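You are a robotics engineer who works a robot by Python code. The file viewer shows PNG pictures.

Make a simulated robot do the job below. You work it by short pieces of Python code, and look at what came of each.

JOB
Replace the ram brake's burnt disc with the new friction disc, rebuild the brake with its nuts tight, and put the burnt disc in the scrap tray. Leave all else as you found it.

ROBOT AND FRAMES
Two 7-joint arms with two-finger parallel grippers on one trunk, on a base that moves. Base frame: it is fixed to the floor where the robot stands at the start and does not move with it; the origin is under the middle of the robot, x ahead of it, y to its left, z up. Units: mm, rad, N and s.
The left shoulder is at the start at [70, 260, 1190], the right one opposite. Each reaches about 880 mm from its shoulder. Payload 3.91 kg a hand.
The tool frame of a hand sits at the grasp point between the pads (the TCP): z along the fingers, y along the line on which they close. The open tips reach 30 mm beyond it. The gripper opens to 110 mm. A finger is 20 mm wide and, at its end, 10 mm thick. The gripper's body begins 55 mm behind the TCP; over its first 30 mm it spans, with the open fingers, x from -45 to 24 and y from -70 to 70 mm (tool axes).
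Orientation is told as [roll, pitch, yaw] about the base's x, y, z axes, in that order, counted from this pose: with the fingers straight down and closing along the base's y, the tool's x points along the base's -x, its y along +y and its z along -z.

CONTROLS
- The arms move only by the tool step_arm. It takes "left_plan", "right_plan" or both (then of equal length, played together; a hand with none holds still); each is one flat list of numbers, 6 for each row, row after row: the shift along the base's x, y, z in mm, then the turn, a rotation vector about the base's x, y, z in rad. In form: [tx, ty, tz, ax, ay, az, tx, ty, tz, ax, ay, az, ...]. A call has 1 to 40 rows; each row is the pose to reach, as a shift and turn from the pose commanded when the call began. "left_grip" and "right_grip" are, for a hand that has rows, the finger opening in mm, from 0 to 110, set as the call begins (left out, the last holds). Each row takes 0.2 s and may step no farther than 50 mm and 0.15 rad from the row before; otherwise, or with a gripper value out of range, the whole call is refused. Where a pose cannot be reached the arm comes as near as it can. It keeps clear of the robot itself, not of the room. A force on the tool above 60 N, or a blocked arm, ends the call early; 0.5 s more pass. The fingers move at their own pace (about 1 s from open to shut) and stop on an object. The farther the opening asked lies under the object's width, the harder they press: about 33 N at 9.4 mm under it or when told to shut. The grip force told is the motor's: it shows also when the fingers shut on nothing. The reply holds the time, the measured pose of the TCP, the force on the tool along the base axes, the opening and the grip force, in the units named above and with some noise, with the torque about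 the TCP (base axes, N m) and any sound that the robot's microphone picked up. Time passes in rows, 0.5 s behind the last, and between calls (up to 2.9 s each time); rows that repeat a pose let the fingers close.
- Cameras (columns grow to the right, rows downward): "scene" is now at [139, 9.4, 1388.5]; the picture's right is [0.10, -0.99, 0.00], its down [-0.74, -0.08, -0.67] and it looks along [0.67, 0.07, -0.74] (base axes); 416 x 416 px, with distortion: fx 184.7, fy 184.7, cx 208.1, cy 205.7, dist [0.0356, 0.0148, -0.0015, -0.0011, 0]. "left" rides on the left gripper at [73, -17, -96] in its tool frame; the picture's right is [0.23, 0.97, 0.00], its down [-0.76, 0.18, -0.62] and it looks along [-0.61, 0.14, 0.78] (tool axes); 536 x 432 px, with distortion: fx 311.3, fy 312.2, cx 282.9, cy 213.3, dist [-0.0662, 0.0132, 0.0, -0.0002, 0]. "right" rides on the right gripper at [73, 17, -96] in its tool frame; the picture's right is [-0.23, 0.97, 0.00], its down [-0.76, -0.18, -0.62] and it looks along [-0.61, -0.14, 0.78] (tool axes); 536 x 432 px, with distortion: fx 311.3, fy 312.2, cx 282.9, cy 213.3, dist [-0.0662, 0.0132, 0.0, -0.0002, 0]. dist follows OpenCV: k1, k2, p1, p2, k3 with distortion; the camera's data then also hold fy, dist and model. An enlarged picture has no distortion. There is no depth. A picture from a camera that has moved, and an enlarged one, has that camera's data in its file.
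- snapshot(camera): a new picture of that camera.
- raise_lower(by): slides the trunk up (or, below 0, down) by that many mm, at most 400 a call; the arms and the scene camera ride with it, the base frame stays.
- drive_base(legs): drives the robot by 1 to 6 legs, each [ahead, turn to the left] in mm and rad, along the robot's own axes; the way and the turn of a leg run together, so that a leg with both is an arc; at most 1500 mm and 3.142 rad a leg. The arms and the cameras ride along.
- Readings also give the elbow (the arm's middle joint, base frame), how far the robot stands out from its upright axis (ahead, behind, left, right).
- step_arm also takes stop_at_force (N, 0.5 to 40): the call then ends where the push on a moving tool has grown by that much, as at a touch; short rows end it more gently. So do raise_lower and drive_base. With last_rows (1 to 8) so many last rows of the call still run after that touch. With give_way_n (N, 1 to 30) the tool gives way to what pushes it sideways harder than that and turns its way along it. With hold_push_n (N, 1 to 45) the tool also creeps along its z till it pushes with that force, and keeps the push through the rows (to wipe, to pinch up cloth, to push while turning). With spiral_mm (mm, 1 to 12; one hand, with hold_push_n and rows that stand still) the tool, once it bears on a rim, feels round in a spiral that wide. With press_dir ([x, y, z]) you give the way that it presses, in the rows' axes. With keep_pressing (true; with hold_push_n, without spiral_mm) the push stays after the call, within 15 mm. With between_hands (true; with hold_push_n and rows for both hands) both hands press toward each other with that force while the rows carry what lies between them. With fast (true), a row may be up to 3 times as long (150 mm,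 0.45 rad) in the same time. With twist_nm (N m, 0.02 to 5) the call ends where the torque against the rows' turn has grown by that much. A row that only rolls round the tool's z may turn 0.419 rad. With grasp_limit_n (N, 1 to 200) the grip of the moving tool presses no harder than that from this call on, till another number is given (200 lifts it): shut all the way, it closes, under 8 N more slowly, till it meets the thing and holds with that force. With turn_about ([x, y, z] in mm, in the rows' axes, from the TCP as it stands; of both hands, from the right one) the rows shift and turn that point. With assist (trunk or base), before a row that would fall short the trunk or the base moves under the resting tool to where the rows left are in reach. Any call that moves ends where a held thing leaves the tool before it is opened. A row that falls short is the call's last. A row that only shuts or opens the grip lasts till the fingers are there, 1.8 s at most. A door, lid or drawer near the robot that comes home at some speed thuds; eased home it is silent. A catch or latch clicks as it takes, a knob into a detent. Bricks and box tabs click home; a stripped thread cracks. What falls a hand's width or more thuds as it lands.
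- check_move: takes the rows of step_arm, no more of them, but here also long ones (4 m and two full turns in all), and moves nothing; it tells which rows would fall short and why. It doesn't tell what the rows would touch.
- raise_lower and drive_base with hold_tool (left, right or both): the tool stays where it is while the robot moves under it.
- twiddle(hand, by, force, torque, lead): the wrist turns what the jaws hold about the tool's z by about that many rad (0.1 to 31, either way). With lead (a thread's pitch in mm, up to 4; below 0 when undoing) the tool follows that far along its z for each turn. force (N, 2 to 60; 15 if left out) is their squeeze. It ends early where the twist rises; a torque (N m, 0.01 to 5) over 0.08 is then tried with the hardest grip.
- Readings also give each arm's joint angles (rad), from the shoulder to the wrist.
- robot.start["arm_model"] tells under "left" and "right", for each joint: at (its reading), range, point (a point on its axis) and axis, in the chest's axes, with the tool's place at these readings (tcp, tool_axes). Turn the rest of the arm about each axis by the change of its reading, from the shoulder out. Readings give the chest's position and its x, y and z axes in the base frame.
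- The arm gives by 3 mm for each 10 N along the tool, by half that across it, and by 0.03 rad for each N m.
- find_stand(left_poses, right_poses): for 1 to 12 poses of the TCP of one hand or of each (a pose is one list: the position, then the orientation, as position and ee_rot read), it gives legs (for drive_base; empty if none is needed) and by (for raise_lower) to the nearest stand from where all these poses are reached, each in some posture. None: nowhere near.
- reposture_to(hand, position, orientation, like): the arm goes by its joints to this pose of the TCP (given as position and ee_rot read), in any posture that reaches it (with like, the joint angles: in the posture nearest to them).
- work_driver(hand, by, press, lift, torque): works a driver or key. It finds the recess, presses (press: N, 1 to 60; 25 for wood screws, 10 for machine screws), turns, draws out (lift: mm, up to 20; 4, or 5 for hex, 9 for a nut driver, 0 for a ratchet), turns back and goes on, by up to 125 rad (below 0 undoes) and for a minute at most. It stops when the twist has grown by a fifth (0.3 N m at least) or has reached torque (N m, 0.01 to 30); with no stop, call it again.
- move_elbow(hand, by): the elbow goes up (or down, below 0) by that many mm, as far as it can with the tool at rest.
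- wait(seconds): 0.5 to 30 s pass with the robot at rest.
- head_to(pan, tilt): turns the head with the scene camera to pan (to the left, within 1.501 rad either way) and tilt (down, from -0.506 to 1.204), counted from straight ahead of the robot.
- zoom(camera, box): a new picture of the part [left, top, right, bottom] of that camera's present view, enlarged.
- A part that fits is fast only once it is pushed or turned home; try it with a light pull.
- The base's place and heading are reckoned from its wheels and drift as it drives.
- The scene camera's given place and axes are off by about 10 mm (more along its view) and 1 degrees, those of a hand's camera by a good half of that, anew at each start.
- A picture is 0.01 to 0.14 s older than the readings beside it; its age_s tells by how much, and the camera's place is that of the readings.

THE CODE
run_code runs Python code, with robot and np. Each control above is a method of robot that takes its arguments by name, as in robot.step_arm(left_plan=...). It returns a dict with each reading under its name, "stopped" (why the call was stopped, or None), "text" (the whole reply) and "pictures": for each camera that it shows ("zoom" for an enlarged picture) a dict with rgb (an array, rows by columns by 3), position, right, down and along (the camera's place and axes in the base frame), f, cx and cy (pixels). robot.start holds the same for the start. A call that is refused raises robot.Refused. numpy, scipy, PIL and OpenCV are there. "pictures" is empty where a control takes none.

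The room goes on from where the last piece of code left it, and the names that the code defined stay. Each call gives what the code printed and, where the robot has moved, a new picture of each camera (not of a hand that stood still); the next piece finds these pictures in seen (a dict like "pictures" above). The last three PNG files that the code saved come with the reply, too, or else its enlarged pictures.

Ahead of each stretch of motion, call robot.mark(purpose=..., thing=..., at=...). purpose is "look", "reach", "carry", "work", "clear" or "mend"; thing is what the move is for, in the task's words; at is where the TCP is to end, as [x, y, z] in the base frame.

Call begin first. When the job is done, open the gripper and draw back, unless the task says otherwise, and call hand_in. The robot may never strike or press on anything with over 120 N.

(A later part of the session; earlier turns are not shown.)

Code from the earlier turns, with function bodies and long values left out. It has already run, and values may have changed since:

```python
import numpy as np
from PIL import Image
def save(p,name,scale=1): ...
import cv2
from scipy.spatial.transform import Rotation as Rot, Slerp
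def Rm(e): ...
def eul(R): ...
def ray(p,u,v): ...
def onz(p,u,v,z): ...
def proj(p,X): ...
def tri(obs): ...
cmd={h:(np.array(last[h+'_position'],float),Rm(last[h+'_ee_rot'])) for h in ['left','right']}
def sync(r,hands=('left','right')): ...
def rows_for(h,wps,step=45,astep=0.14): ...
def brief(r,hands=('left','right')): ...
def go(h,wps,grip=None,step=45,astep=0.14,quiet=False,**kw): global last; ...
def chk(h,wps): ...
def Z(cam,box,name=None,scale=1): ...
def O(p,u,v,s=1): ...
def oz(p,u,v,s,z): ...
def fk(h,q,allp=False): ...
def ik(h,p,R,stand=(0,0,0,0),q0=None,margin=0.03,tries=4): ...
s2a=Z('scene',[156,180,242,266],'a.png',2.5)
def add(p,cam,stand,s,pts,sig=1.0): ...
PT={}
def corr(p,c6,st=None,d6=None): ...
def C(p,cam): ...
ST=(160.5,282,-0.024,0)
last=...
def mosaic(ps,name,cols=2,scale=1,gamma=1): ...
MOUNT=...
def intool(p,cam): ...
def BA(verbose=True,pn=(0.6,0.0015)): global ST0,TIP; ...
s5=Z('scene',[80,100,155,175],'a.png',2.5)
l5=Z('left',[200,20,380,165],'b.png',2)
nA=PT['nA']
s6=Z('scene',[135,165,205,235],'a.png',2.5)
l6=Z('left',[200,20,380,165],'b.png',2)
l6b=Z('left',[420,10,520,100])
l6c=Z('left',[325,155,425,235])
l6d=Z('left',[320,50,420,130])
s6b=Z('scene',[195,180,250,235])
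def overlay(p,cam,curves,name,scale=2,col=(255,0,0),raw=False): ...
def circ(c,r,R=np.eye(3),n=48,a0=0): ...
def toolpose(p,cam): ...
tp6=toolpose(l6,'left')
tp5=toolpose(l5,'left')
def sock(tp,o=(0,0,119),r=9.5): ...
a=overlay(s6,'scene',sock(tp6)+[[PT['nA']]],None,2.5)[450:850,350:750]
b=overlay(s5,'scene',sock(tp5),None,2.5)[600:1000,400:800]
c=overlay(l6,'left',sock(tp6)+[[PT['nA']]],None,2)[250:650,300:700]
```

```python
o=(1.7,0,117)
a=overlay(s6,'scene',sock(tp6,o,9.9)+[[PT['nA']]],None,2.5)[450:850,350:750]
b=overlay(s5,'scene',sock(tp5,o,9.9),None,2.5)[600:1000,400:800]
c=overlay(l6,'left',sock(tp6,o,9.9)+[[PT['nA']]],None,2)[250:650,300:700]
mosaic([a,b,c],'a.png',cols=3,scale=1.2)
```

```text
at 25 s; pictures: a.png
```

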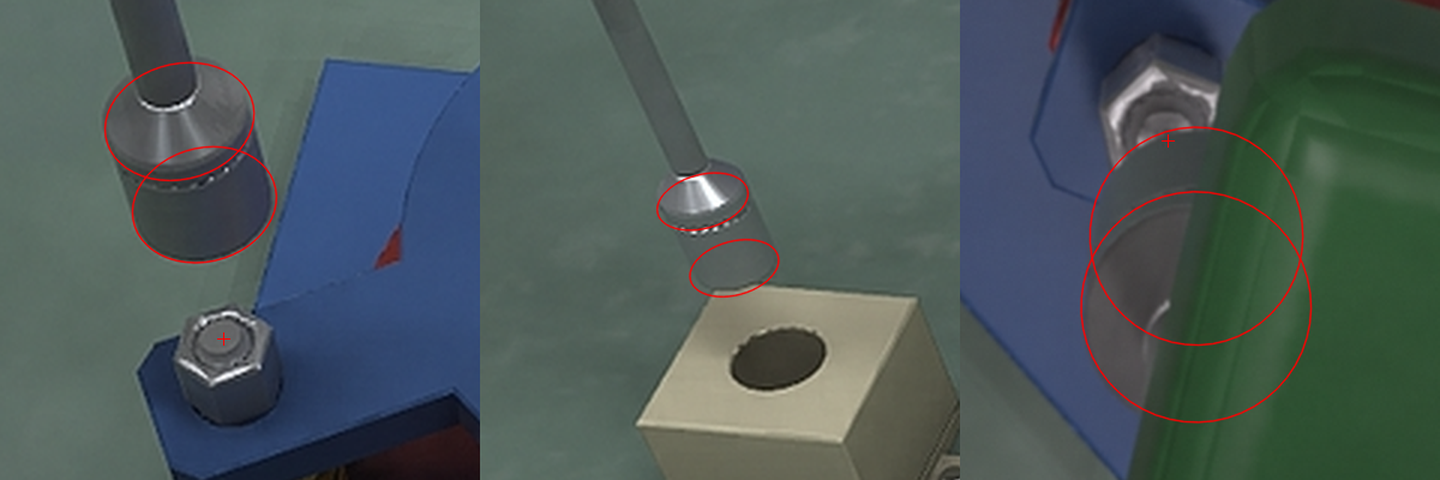

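```python
SO=np.array([1.6,0.1,116.7])
def tip(r=None):
    r=r or last; return np.array(r['left_position'])+Rm(r['left_ee_rot'])@SO
def over(nut,yaw,dz): return np.array(nut)+[0,0,dz]-Rm([0,0,yaw])@SO
sync(last,['left'])
P=over(PT['nA'],-2.6,6)
robot.mark(purpose='work',thing='front left nut',at=P.tolist())
r=go('left',[(P,[0,0,-2.6],15)])
print(tip()-PT['nA'])
if np.linalg.norm((tip()-PT['nA'])[:2])<1.5:
    r=robot.work_driver(hand='left',by=-9.5,press=10,lift=9); last=r; sync(r,['left']); print(r['text']); print(tip()-PT['nA'])
s7=Z('scene',[145,185,200,240],'a.png',2.5)
```

```text
t=26.2 stopped=None
 left pos [549.1, 390.1, 1110.4] rot [-0.001, -0.001, -2.598] F [0.2, 0.7, -0.9] T [-0.01, 0.03, 0.01] w 17.6 ff 32.4 
  left joints allow a turn about the tool's z of: [3.84, -2.094]
[-0.07  2.28  5.76]
at 26 s; pictures: scene, left, a.png
```

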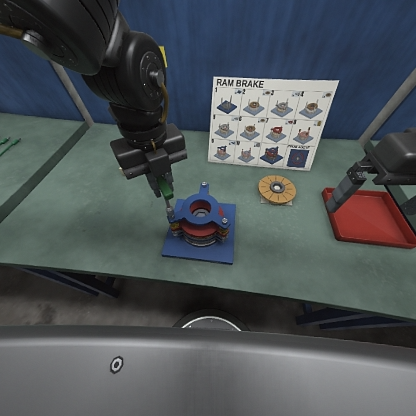

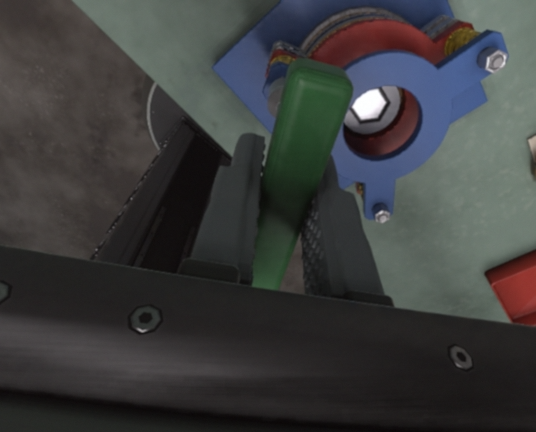

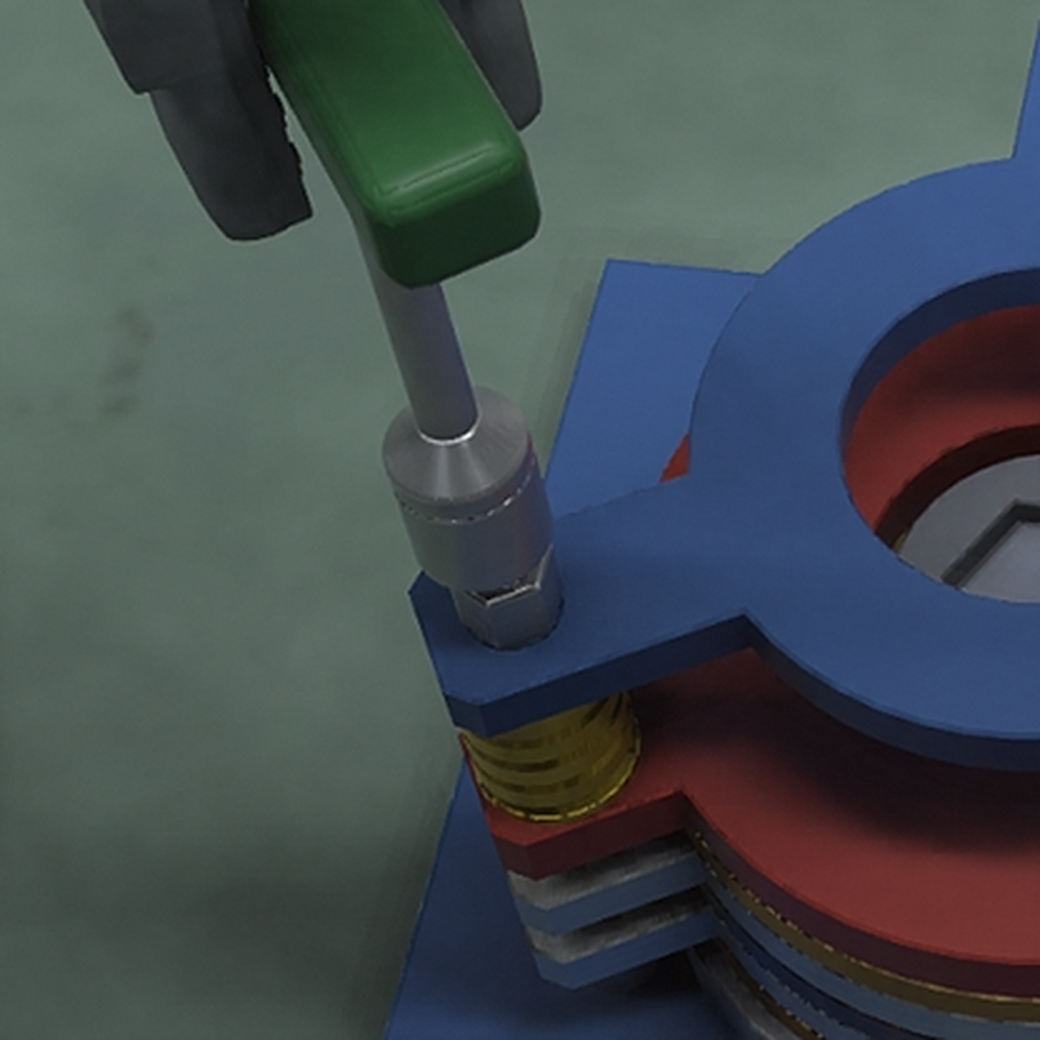

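```python
sync(last,['left'])
r=go('left',[(P,[0,0,-2.6],15)])
print(tip()-PT['nA'])
if np.linalg.norm((tip()-PT['nA'])[:2])<1.5:
    r=robot.work_driver(hand='left',by=-9.5,press=10,lift=9); last=r; sync(r,['left']); brief(r,['left']); print(tip()-PT['nA'])
s7=Z('scene',[145,185,200,240],'a.png',2.5)
```

```text
t=26.9 stopped=None
 left pos [550.9, 386.5, 1109.8] rot [-0.003, -0.003, -2.596] F [-0.4, 0.5, -1.2] T [0.04, 0.02, 0.0] w 17.6 ff 33.0 
  left joints allow a turn about the tool's z of: [3.84, -2.094]
[ 1.4  -1.24  5.16]
at 27 s; pictures: scene, a.png
```

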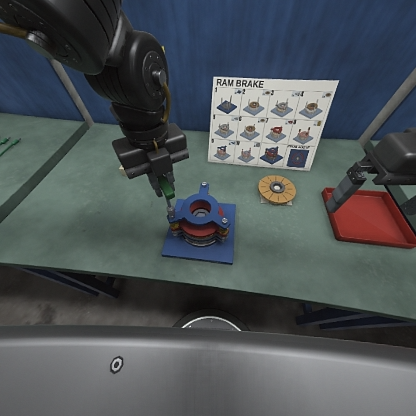

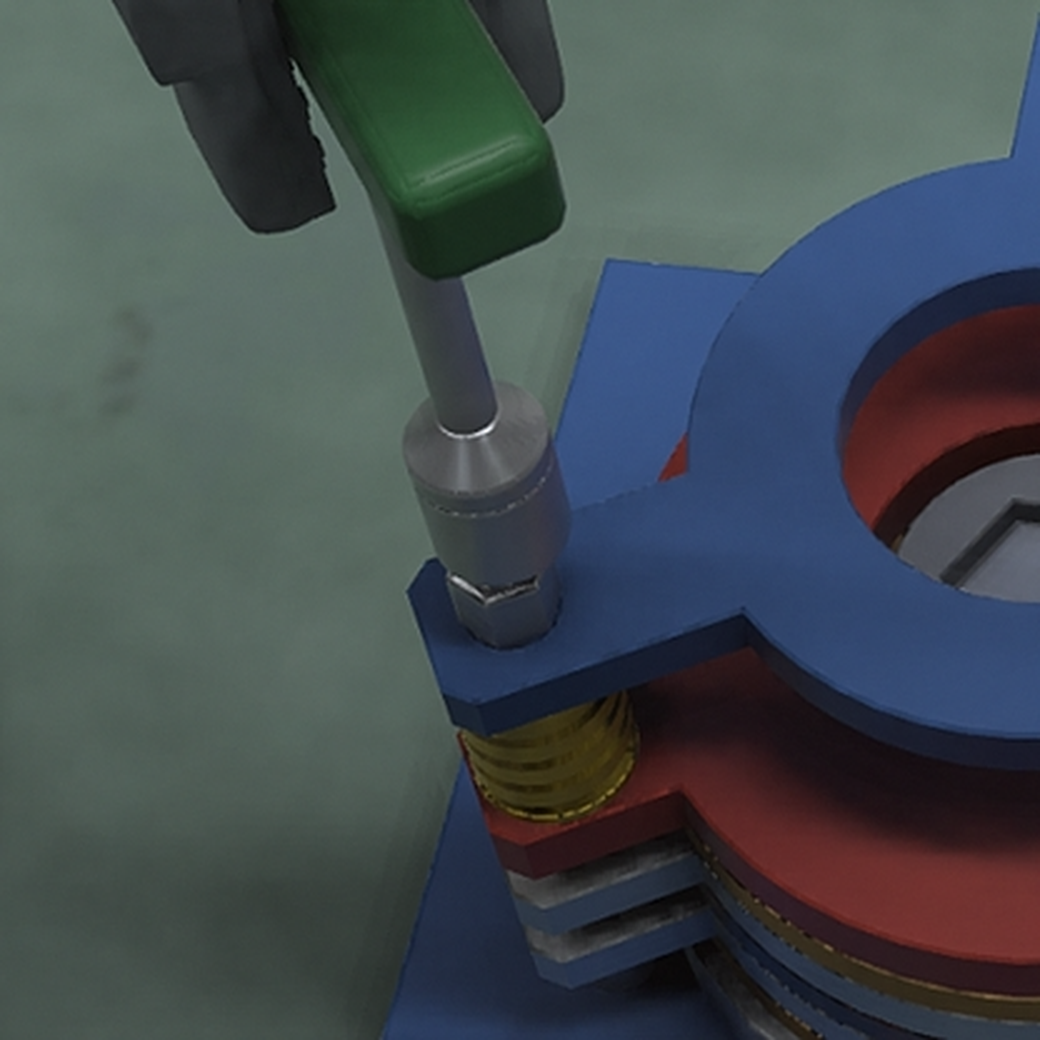

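```python
def now(h):
    p=robot.snapshot(camera=h)['pictures'][h]; return toolpose(p,h)
t_,R_=now('left'); print(t_+R_@SO-PT['nA'])
r=robot.work_driver(hand='left',by=-9.5,press=10,lift=9); last=r; sync(r,['left']); brief(r,['left']); print(tip()-PT['nA'])
s7=Z('scene',[145,185,200,240],'a.png',2.5)
```

```text
[ 1.09 -2.66  6.44]
t=89.5 stopped=the bit has found no recess
 left pos [546.2, 389.1, 1104.9] rot [0.054, 0.02, 0.916] F [-0.2, 0.3, 1.0] T [0.0, 0.01, 0.01] w 17.6 ff 33.5 
  turned: 0.0 | stopped: the bit has found no recess
[-11.7    1.28   0.49]
at 90 s; pictures: scene, left, a.png
```

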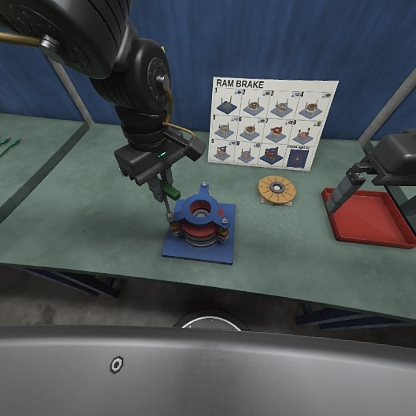

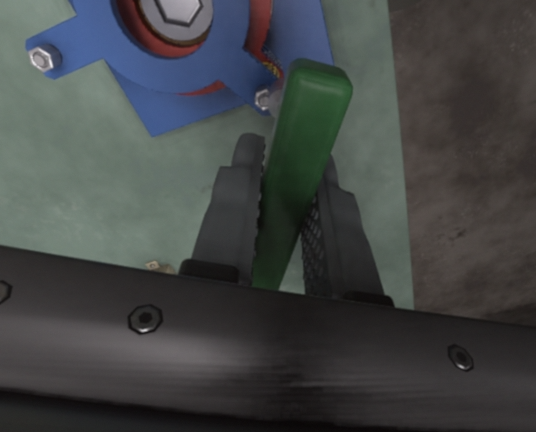

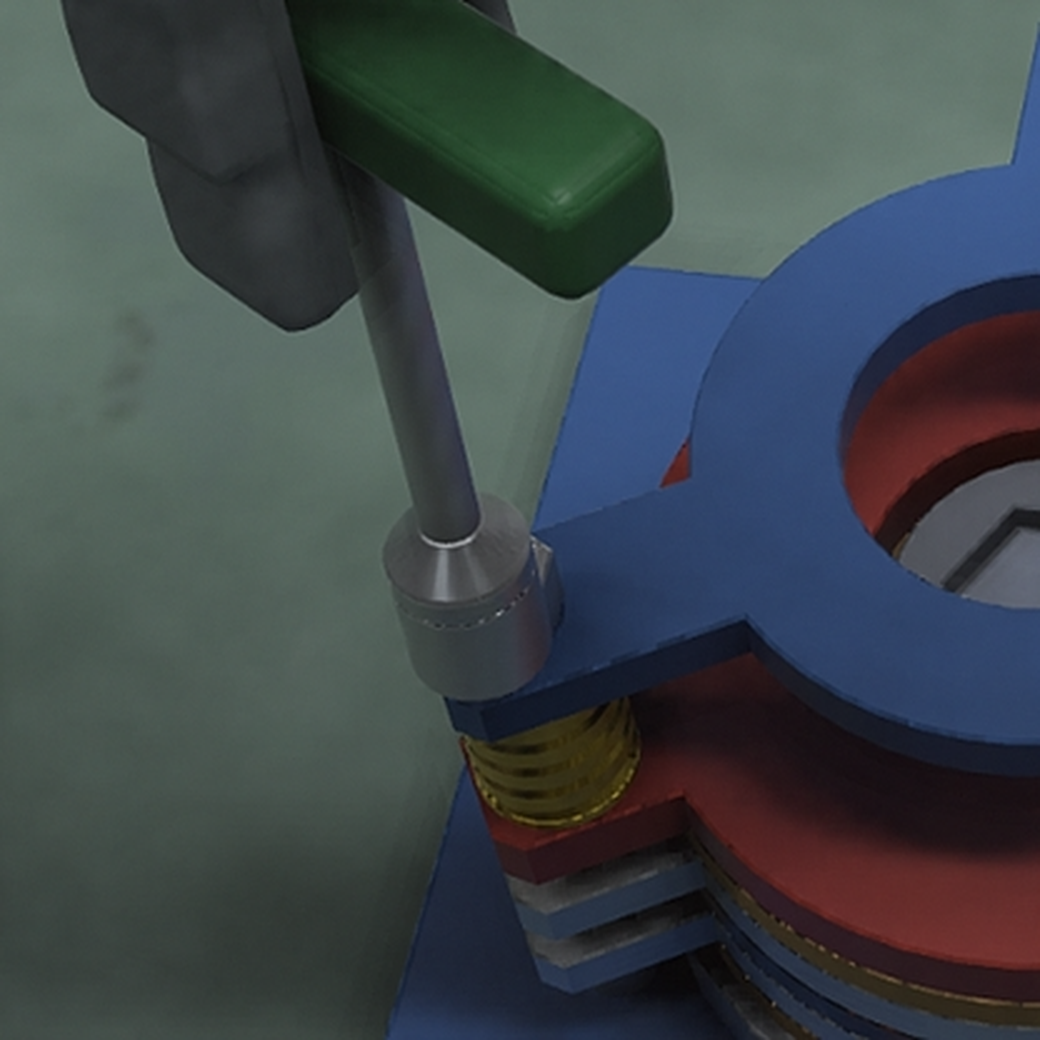

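```python
T=[]
for i in range(8):
    t_,R_=now('left'); T.append(np.r_[t_,eul(R_)*1000])
print(np.array(T)); print(last['text'])
l7=Z('left',[200,20,380,165]); tp7=toolpose(l7,'left')
a=overlay(s7,'scene',sock(tp7,SO,9.9)+[[PT['nA']]],None,2.5)[400:800,300:700]
c=overlay(l7,'left',sock(tp7,SO,9.9)+[[PT['nA']]],None,2)[250:650,250:650]
mosaic([a,c],'a.png',cols=2,scale=1.5)
```

```text
[[ 544.25  388.55 1105.55   54.28   18.22  916.7 ]
 [ 544.25  388.55 1105.55   54.28   18.22  916.7 ]
 [ 544.25  388.55 1105.55   54.28   18.22  916.7 ]
 [ 544.25  388.55 1105.55   54.28   18.22  916.7 ]
 [ 544.25  388.55 1105.55   54.28   18.22  916.7 ]
 [ 544.25  388.55 1105.55   54.28   18.22  916.7 ]
 [ 544.25  388.55 1105.55   54.28   18.22  916.7 ]
 [ 544.25  388.55 1105.55   54.28   18.22  916.7 ]]
t: 89.5
left_position: [546.2, 389.1, 1104.9]
left_ee_rot: [0.054, 0.02, 0.916]
left_force: [-0.2, 0.3, 1.0]
left_mean force: [-0.04, 0.12, 2.82]
left_ft_torque: [0.0, 0.01, 0.01]
left_grip_width: 17.6
left_finger_force: 33.5
left_joint angles: [2.218, 0.333, -1.716, 2.192, -1.253, 0.593, -1.871]
left_elbow: [535.0, 628.0, 1407.4]
right_position: [483.8, 13.8, 1145.9]
right_ee_rot: [0.0, -0.001, -0.024]
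right_force: [-0.6, -0.1, -0.6]
right_mean force: [0.08, 0.08, 0.0]
right_ft_torque: [0.0, 0.01, 0.02]
right_grip_width: 109.8
right_finger_force: 0.1
right_joint angles: [2.532, 0.757, -1.854, 2.48, -1.248, 0.731, -2.967]
right_elbow: [393.5, -223.6, 1427.1]
trunk travel left (down, up): [-700.0, 240.0]
robot x, y, heading: [160.4, 284.4, -0.023]
stands out: [447.0, 284.0, 422.0, 572.0]
chest position: [160.4, 282.5, 1189.8]
chest axes: [[0.9997, -0.0251, -0.0003], [0.0251, 0.9997, 0.0002], [0.0003, -0.0002, 1.0]]
head pan, tilt: [0.052, 0.949]
turned: 0.0
stopped: the bit has found no recess
at 90 s; pictures: a.png
```

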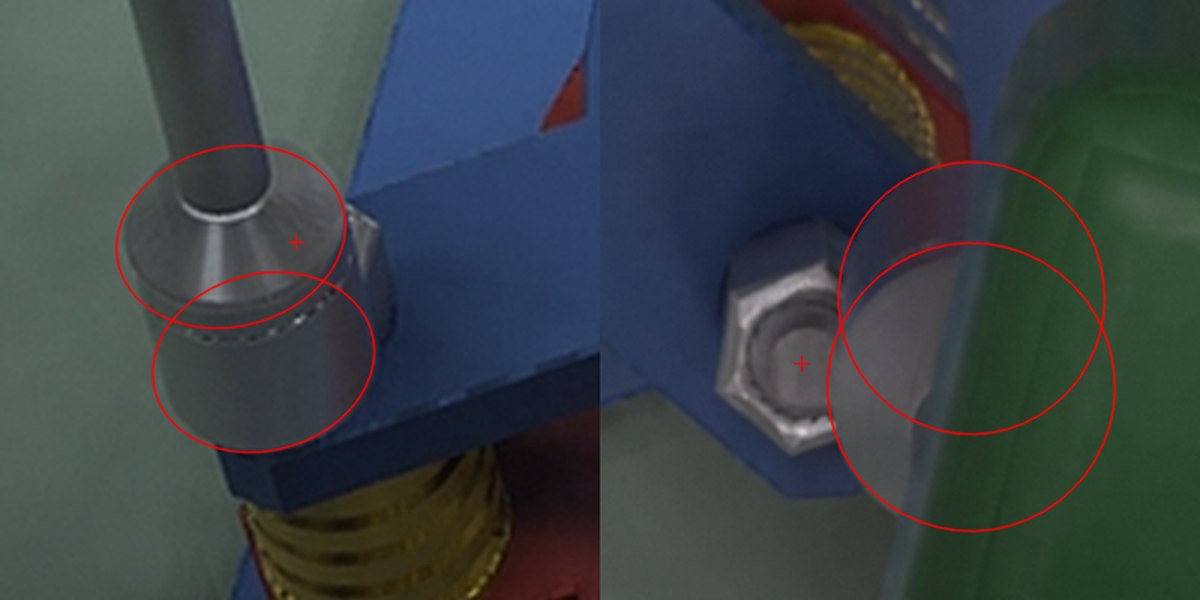

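```python
cmd['left']=(np.array([544.8,388.7,1104.5]),Rm([0.054,0.019,0.916]))
YA=-5.9
P=over(PT['nA'],YA,3)
robot.mark(purpose='mend',thing='nut driver onto the front left nut',at=P.tolist())
r=go('left',[(cmd['left'][0]+[0,0,5],None),(P+[0,0,2],[0,0,YA]),(P,None),(P,None)])
print(tip()-PT['nA'])
def lookdrv(nut,name='a.png'):
    l=Z('left',[220,50,340,146]); tp=toolpose(l,'left'); print('cam tip',tp[0]+tp[1]@SO-nut)
    uv=proj(C(seen['scene'],'scene'),nut)[0]
    s=Z('scene',[uv[0]-17,uv[1]-22,uv[0]+17,uv[1]+12])
    a=overlay(s,'scene',sock(tp,SO,9.9)+[[nut]],None,1.6)
    c=overlay(l,'left',sock(tp,SO,9.9)+[[nut]],None,1.5)
    mosaic([a,c],name); return l,s
l8,s8=lookdrv(PT['nA'])
```

```text
t=91.2 stopped=None
 left pos [552.0, 389.6, 1108.6] rot [0.002, -0.002, 0.381] F [0.5, -0.6, -1.7] T [-0.01, -0.04, -0.01] w 17.6 ff 32.8 
  left joints allow a turn about the tool's z of: [0.524, -5.411]
[0.17 0.8  3.96]
cam tip [ 0.81 -0.95  4.16]
at 91 s; pictures: scene, left, a.png
```

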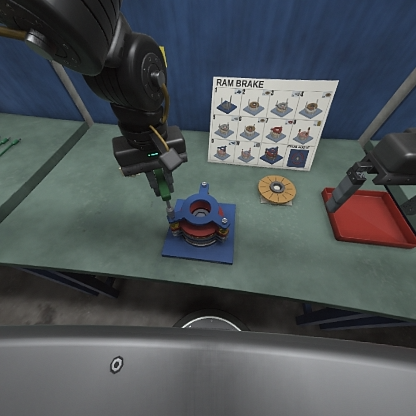

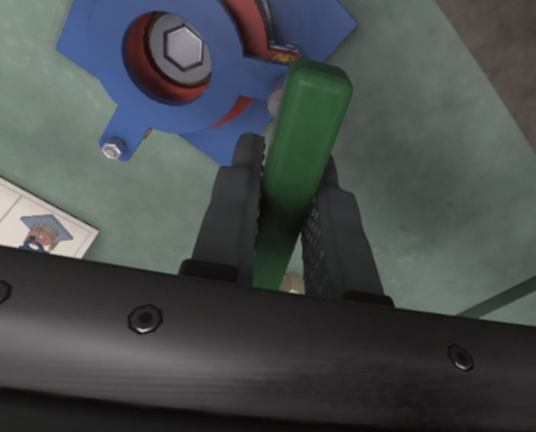

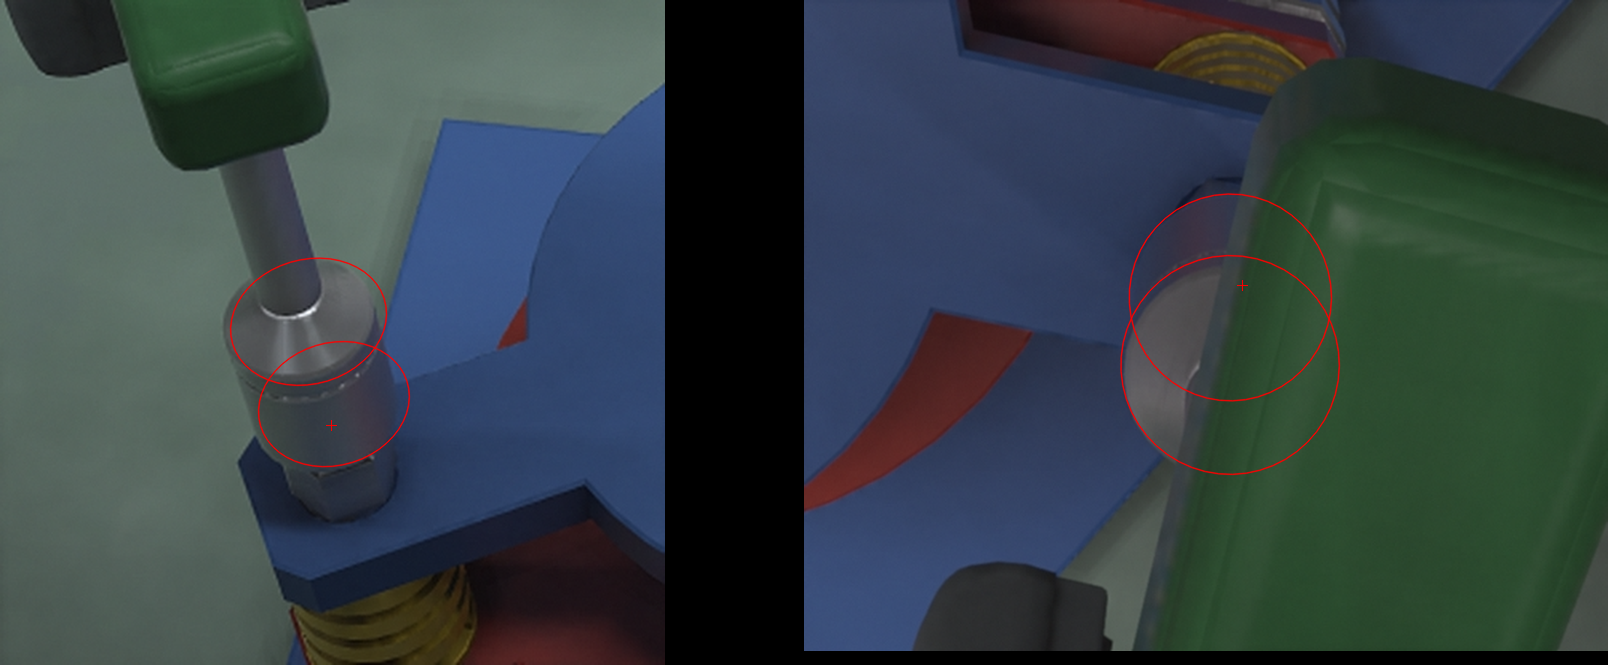

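```python
robot.mark(purpose='work',thing='front left nut',at=(P-[0,0,12]).tolist())
r=go('left',[(P-[0,0,3],None),(over(PT['nA'],YA+1.15,0),[0,0,YA+1.15])],astep=0.06,hold_push_n=10,twist_nm=0.5)
print(tip()-PT['nA'])
l9,s9=lookdrv(PT['nA'])
```

```text
t=92.7 stopped=stopped in row 5 (left hand): the torque grew by the amount asked; the commanded pose is now the measured one
 left pos [552.0, 390.1, 1096.5] rot [0.0, 0.002, 0.506] F [0.0, 0.4, -2.1] T [0.0, -0.01, 0.01] w 17.4 ff 33.2 
  left joints allow a turn about the tool's z of: [0.698, -5.236] | stopped in row 5 (left hand): the torque grew by the amount asked; the commanded pose is now the measured one
[-0.09  0.7  -8.13]
cam tip [ 0.33  0.81 -9.35]
at 93 s; pictures: scene, left, a.png
```

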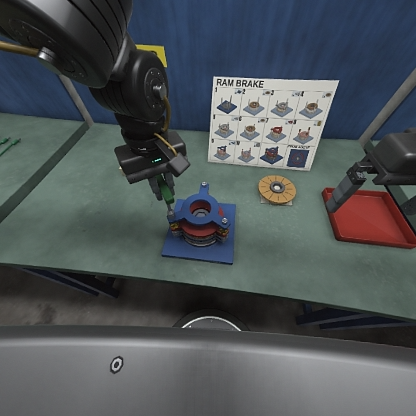

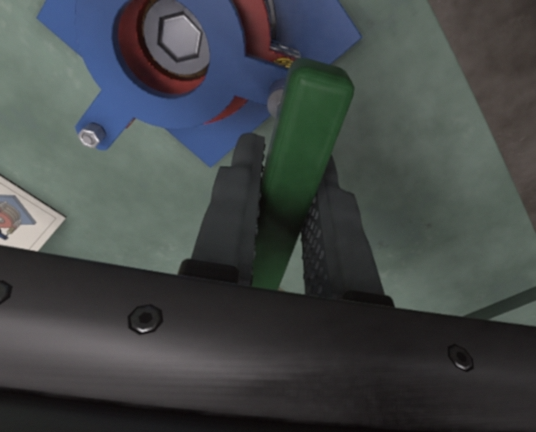

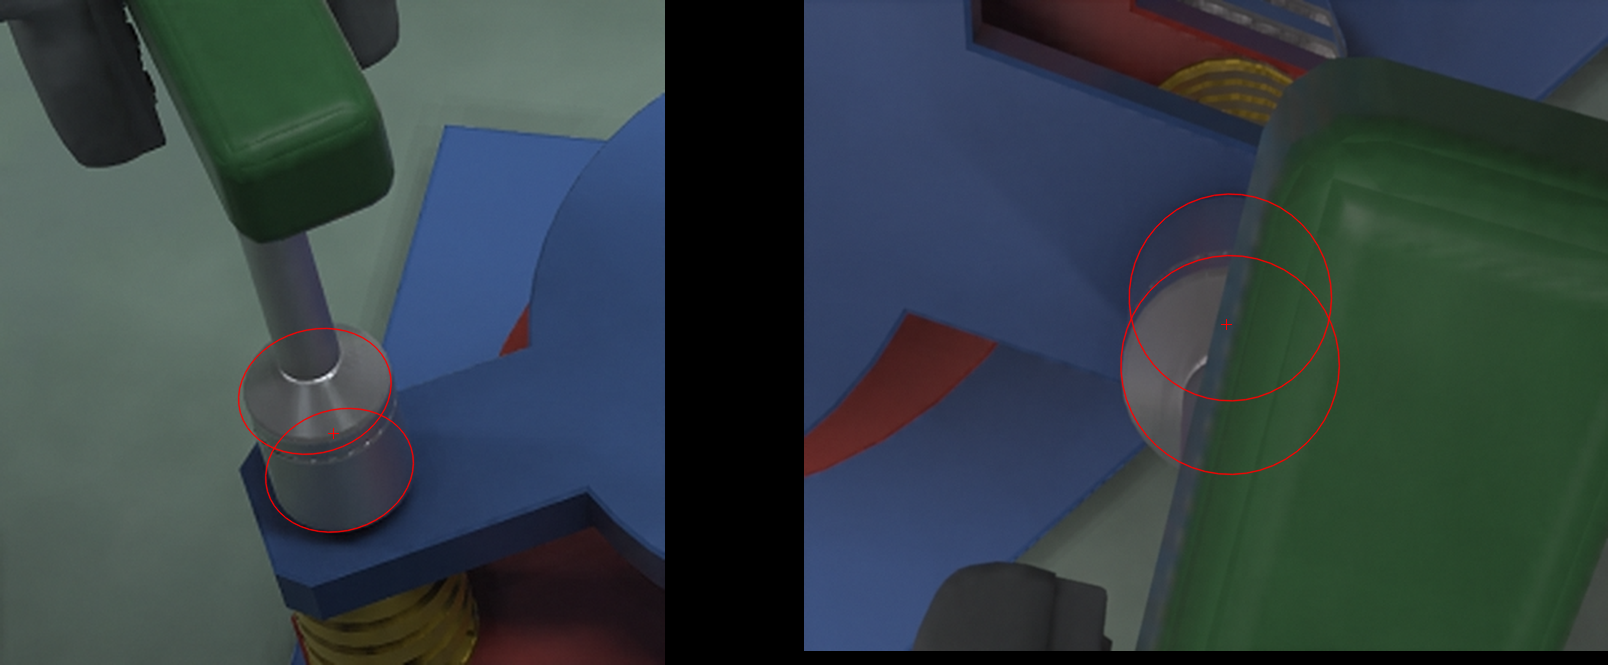

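```python
def turn(nut,dyaw,astep=0.14,dz=0,h='left',**kw):
    p,R=cmd[h]; t0=p+R@SO; n=int(np.ceil(abs(dyaw)/astep)); w=[]
    for i in range(1,n+1):
        Ri=Rot.from_euler('z',dyaw*i/n).as_matrix()@R
        w.append((t0+[0,0,dz*i/n]-Ri@SO,Ri))
    return go(h,w,astep=0.149,**kw)
cmd['left']=(over(PT['nA'],0.506,-8.8),Rm([0,0.002,0.506]))
r=turn(PT['nA'],0.25,astep=0.05,twist_nm=2.5)
print(last['left_joint angles'])
```

```text
t=93.9 stopped=None
 left pos [551.7, 389.4, 1096.3] rot [0.002, -0.001, 0.744] F [-3.0, 1.0, -3.5] T [0.03, -0.01, -0.52] w 17.4 ff 33.1 
  left joints allow a turn about the tool's z of: [0.873, -4.887]
[2.244, 0.335, -1.773, 2.22, -1.194, 0.52, -2.025]
at 94 s; pictures: scene, left
```

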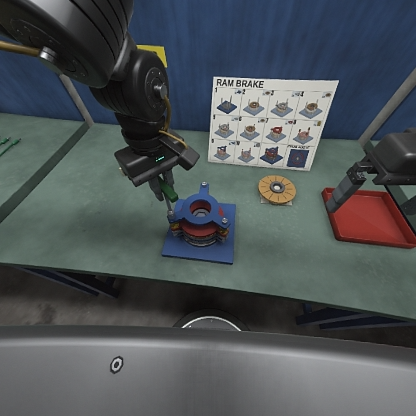

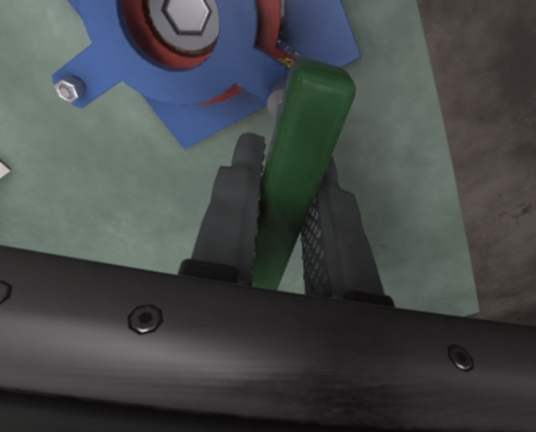

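```python
r=turn(PT['nA'],4.6,astep=0.145,dz=1.0,twist_nm=1.5)
print(last['left_joint angles'])
l9,s9=lookdrv(PT['nA'])
```

```text
t=101.1 stopped=None
 left pos [552.4, 386.2, 1098.9] rot [-0.004, 0.004, -0.93] F [-0.8, 0.8, -1.2] T [0.19, 0.01, -0.08] w 17.3 ff 32.7 
  left joints allow a turn about the tool's z of: [5.585, -0.349]
[2.234, 0.332, -1.751, 2.21, -1.215, 0.531, 2.581]
cam tip [ 0.15 -0.3  -5.64]
at 101 s; pictures: scene, left, a.png
```

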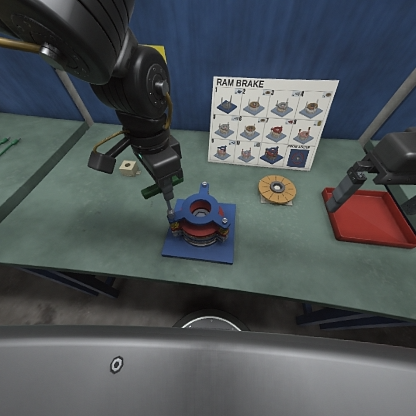

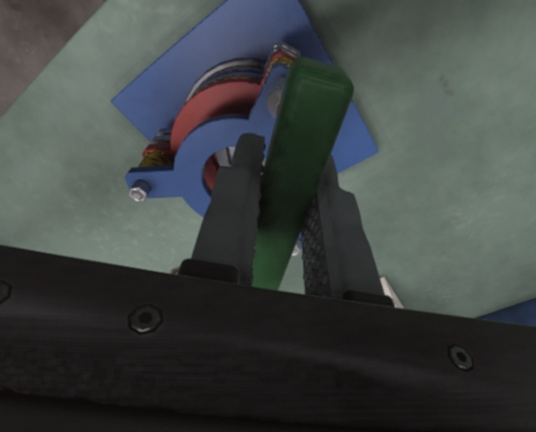

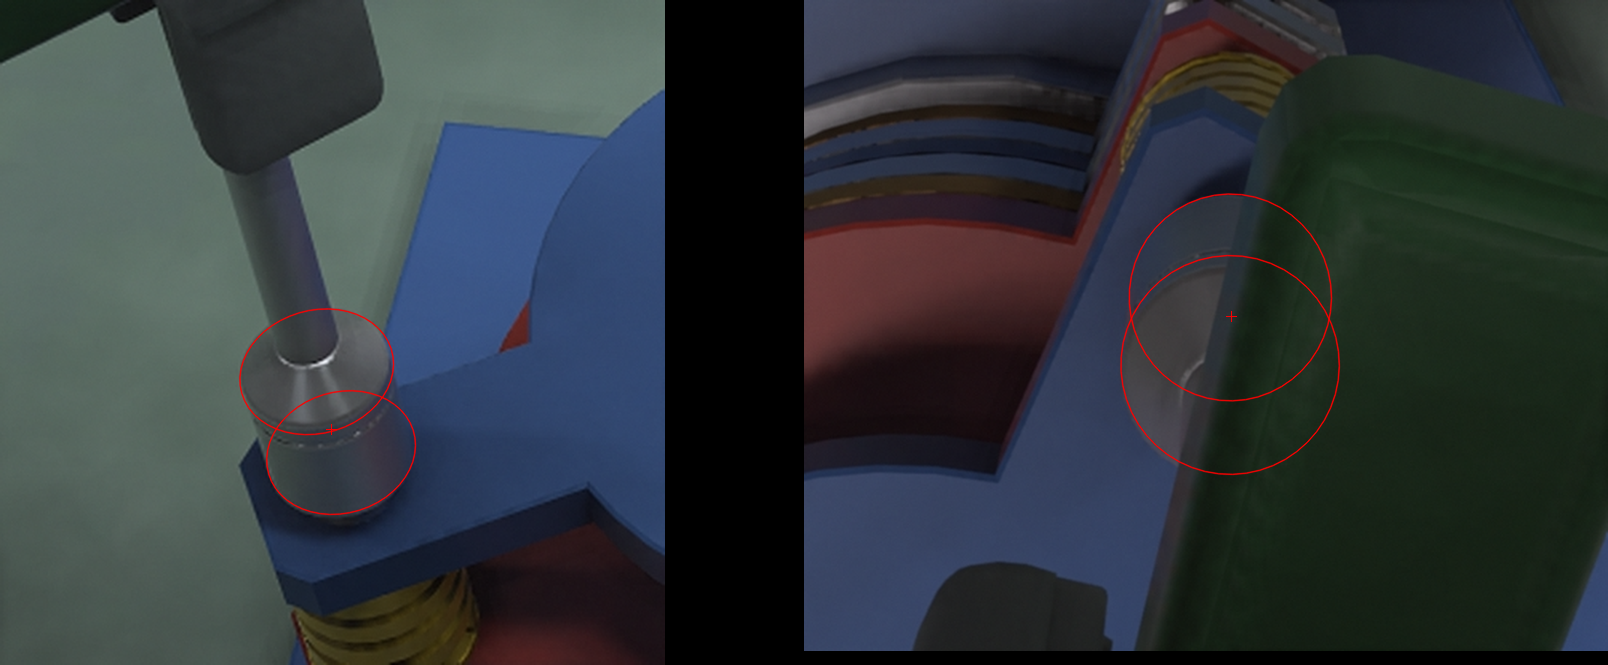

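```python
def hexang(p,cam,pts,s,z):
    P=np.array([oz(C(p,cam),u,v,s,z) for u,v in pts]); c=P.mean(0)
    a=np.arctan2(P[:,1]-c[1],P[:,0]-c[0]); 
    return np.angle(np.exp(6j*a).mean())/6, np.linalg.norm(P-c,axis=1).mean(), c
print('C',hexang(l6b,'left',[(287,141),(325,166),(312,218),(265,248),(227,228),(237,175)],1,987))
print('B',hexang(l6c,'left',[(244,199),(287,207),(290,243),(253,265),(218,254),(216,218)],1,987))
save(s6,'a.png',2.5)
im=Image.open('a.png').crop((470,680,610,820)).resize((700,700),Image.LANCZOS); im.save('a.png')
```

```text
C (np.float64(-0.13633013397091573), np.float64(7.483530181116502), array([662.09, 307.33, 987.  ]))
B (np.float64(-0.034828855230947066), np.float64(7.514190769597324), array([535.9 , 251.97, 987.  ]))
at 101 s; pictures: a.png
```

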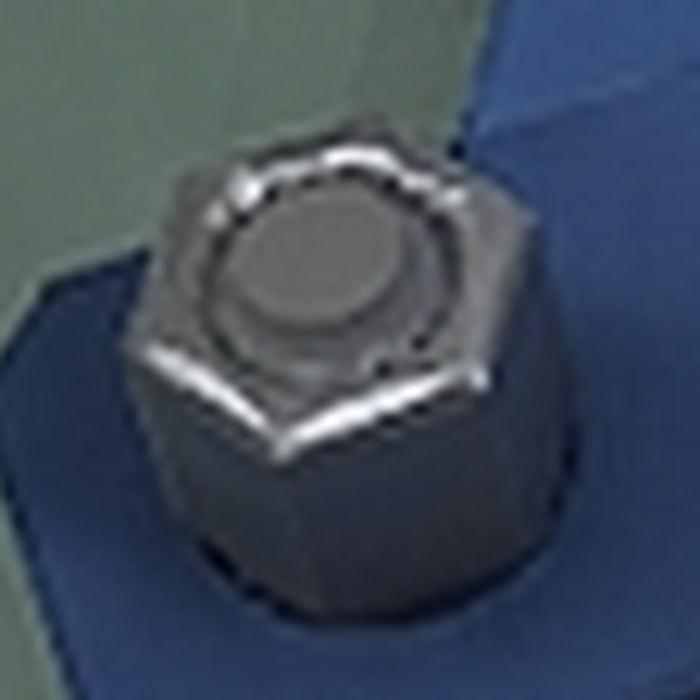

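```python
aA=hexang(s6,'scene',[(470+u/5,680+v/5) for u,v in [(125,345),(190,180),(375,115),(540,215),(485,385),(280,462)]],2.5,987); print(aA)
def yaw_near(target,ang,off):  # yaw = ang+off (mod 60 deg) nearest to target
    k=np.round((target-ang-off)/(np.pi/3)); return ang+off+k*np.pi/3
def arc(h,p1,y0,y1,n=None,lift=None,R_extra=None):
    p0=cmd[h][0]; n=n or int(np.ceil(max(abs(y1-y0)/0.145,np.linalg.norm(np.array(p1)-p0)/45)))
    return [(p0+(np.array(p1)-p0)*i/n,[0,0,y0+(y1-y0)*i/n]) for i in range(1,n+1)]
OFF=0.43-aA[0]; print(OFF, OFF%(np.pi/3))
yB=yaw_near(-5.9,-0.035,OFF); yC=yaw_near(-5.7,-0.136,OFF); print(yB,yC)
for nm,y in (('nB',yB),('nC',yC)):
    print(ik('left',over(PT[nm],y,3),Rm([0,0,y]),ST,q0=[2.23,0.1,-1.7,2.0,-1.2,0.55,-2.4]))
```

```text
(np.float64(-0.10992695981370809), np.float64(7.2943328587641645), array([550.08, 388.63, 987.  ]))
0.5399269598137081 0.5399269598137081
-5.778258347365878 -5.879258347365878
(np.float64(0.00011464154633939284), array([ 2.22, -0.02, -1.67,  1.94, -1.21,  0.56, -2.16]))
(np.float64(0.00044604771388233734), array([ 2.21,  0.06, -1.93,  1.62, -1.22,  0.62, -2.73]))
at 101 s; pictures: none, as the robot has not moved
```

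```python
OFF=np.pi/6
yB=yaw_near(-5.9,-0.035,OFF)-0.03
y0=0.756+4.6-2*np.pi; print(eul(cmd['left'][1]),y0)
PB=over(PT['nB'],yB,3)
robot.mark(purpose='carry',thing='nut driver to the front right nut',at=PB.tolist())
up=cmd['left'][0]+[0,0,18]
w=[(up,None,9)]
p_save=cmd['left']; cmd['left']=(up,p_save[1]); w+=arc('left',PB+[0,0,6],y0,yB); cmd['left']=p_save
w+=[(PB,None)]
r=go('left',w,astep=0.149)
print(tip()-PT['nB'])
l9,s9=lookdrv(PT['nB'])
```

```text
[ 0.    0.   -0.93] -0.9271853071795864
t=108.9 stopped=None
 left pos [537.7, 250.9, 1107.8] rot [0.0, -0.008, 0.459] F [-0.2, 0.0, -0.9] T [0.0, 0.0, 0.0] w 17.3 ff 32.9 
  left joints allow a turn about the tool's z of: [0.873, -5.236]
[ 1.35 -0.09  3.27]
cam tip [ 0.71 -0.3   4.9 ]
at 109 s; pictures: scene, left, a.png
```

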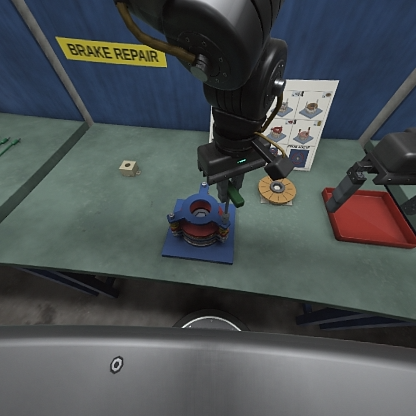

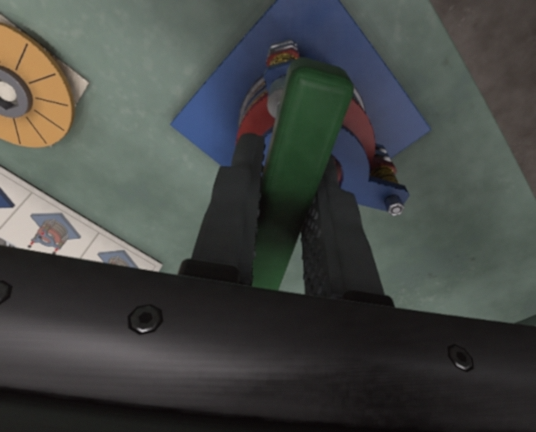

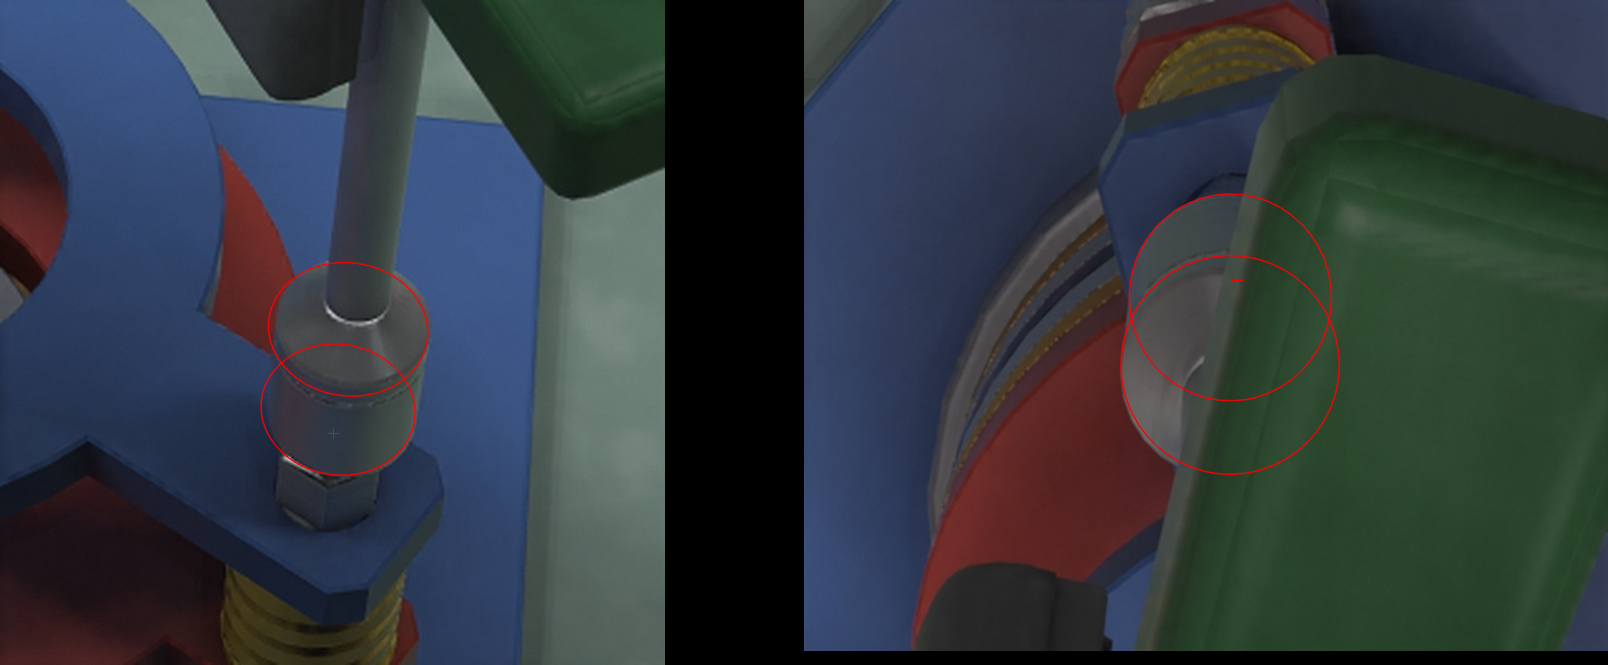

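```python
def seat(nut,yaw,sgn=1,adj=(0,0),sweep=0.35,top=0):
    n=np.array(nut)+[adj[0],adj[1],top]
    r=go('left',[(over(n,yaw,0),[0,0,yaw]),(over(n,yaw,-3),[0,0,yaw]),(over(n,yaw+sgn*sweep,-3),[0,0,yaw+sgn*sweep])],astep=0.045,hold_push_n=10,twist_nm=0.3)
    d=tip()-np.array(nut)-[0,0,top]; print('tip',d); return d
robot.mark(purpose='work',thing='front right nut',at=(PB-[0,0,12]).tolist())
d=seat(PT['nB'],yB,adj=(-0.7,0.7))
if d[2]<-5:
    y=last['left_ee_rot'][2]
    r=turn(PT['nB'],4.75,astep=0.14,dz=1.0,twist_nm=1.5)
    print(last['left_joint angles'],tip()-PT['nB'])
l9,s9=lookdrv(PT['nB'])
```

```text
t=111.2 stopped=None
 left pos [536.3, 250.8, 1105.4] rot [-0.003, -0.01, 0.802] F [0.1, 0.5, 7.8] T [0.05, -0.02, 0.0] w 17.3 ff 33.1 
  left joints allow a turn about the tool's z of: [1.222, -4.887]
tip [ 0.47 -0.47  0.87]
cam tip [ 0.16 -0.04  1.17]
at 111 s; pictures: scene, left, a.png
```

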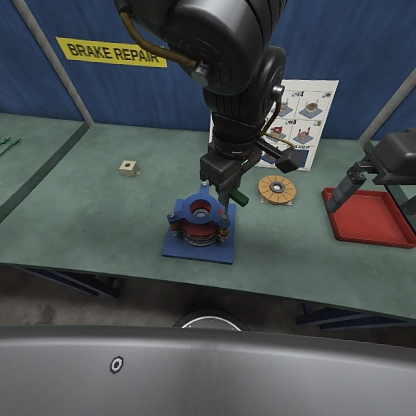

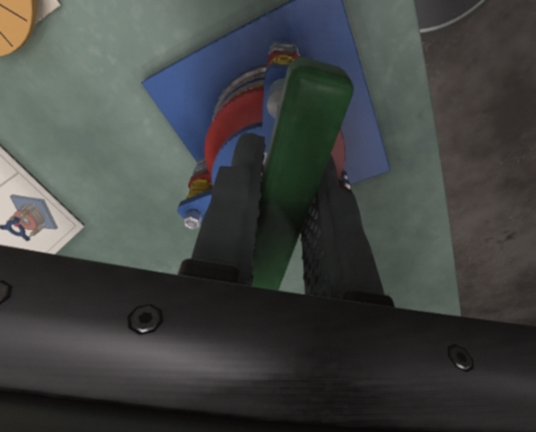

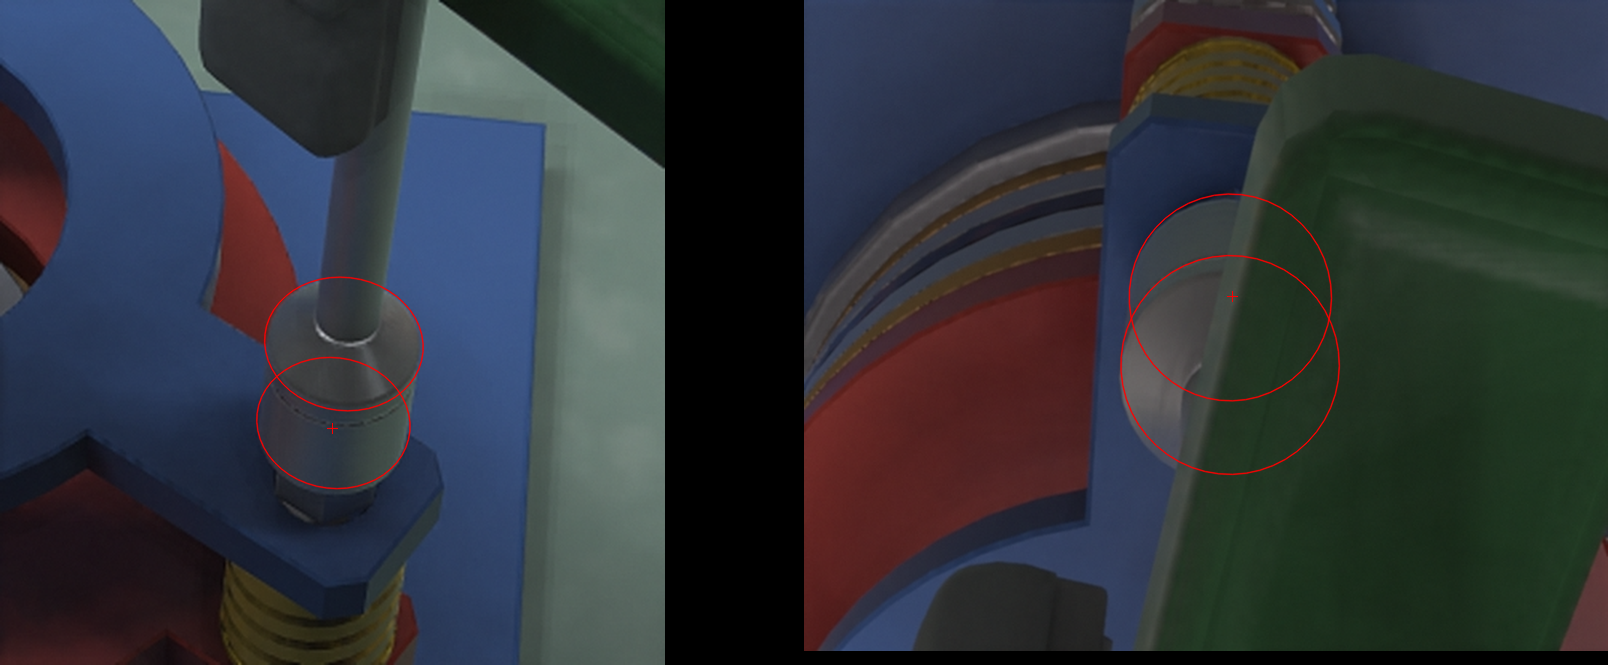

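```python
n=PT['nB']+[-0.7,0.7,0]
cmd['left']=(over(n,yB+0.35,-3),Rm([0,0,yB+0.35]))
y2=yB+0.03+np.pi/3
w=[(over(n,y,-3),[0,0,y]) for y in list(np.linspace(yB+0.35,y2-0.12,6)[1:])+list(np.linspace(y2-0.12,y2+0.02,6)[1:])+[y2+0.02]]
r=go('left',w,astep=0.149,hold_push_n=10,twist_nm=0.3); d=tip()-PT['nB']; print(d)
l9,s9=lookdrv(PT['nB'])
```

```text
t=113.7 stopped=None
 left pos [535.8, 253.5, 1094.3] rot [-0.001, -0.003, 1.544] F [1.0, 1.6, 11.5] T [0.06, -0.02, -0.31] w 17.3 ff 32.9 
  left joints allow a turn about the tool's z of: [2.094, -4.014]
[  0.07   1.46 -10.22]
cam tip [-0.55  0.77 -9.21]
at 114 s; pictures: scene, left, a.png
```

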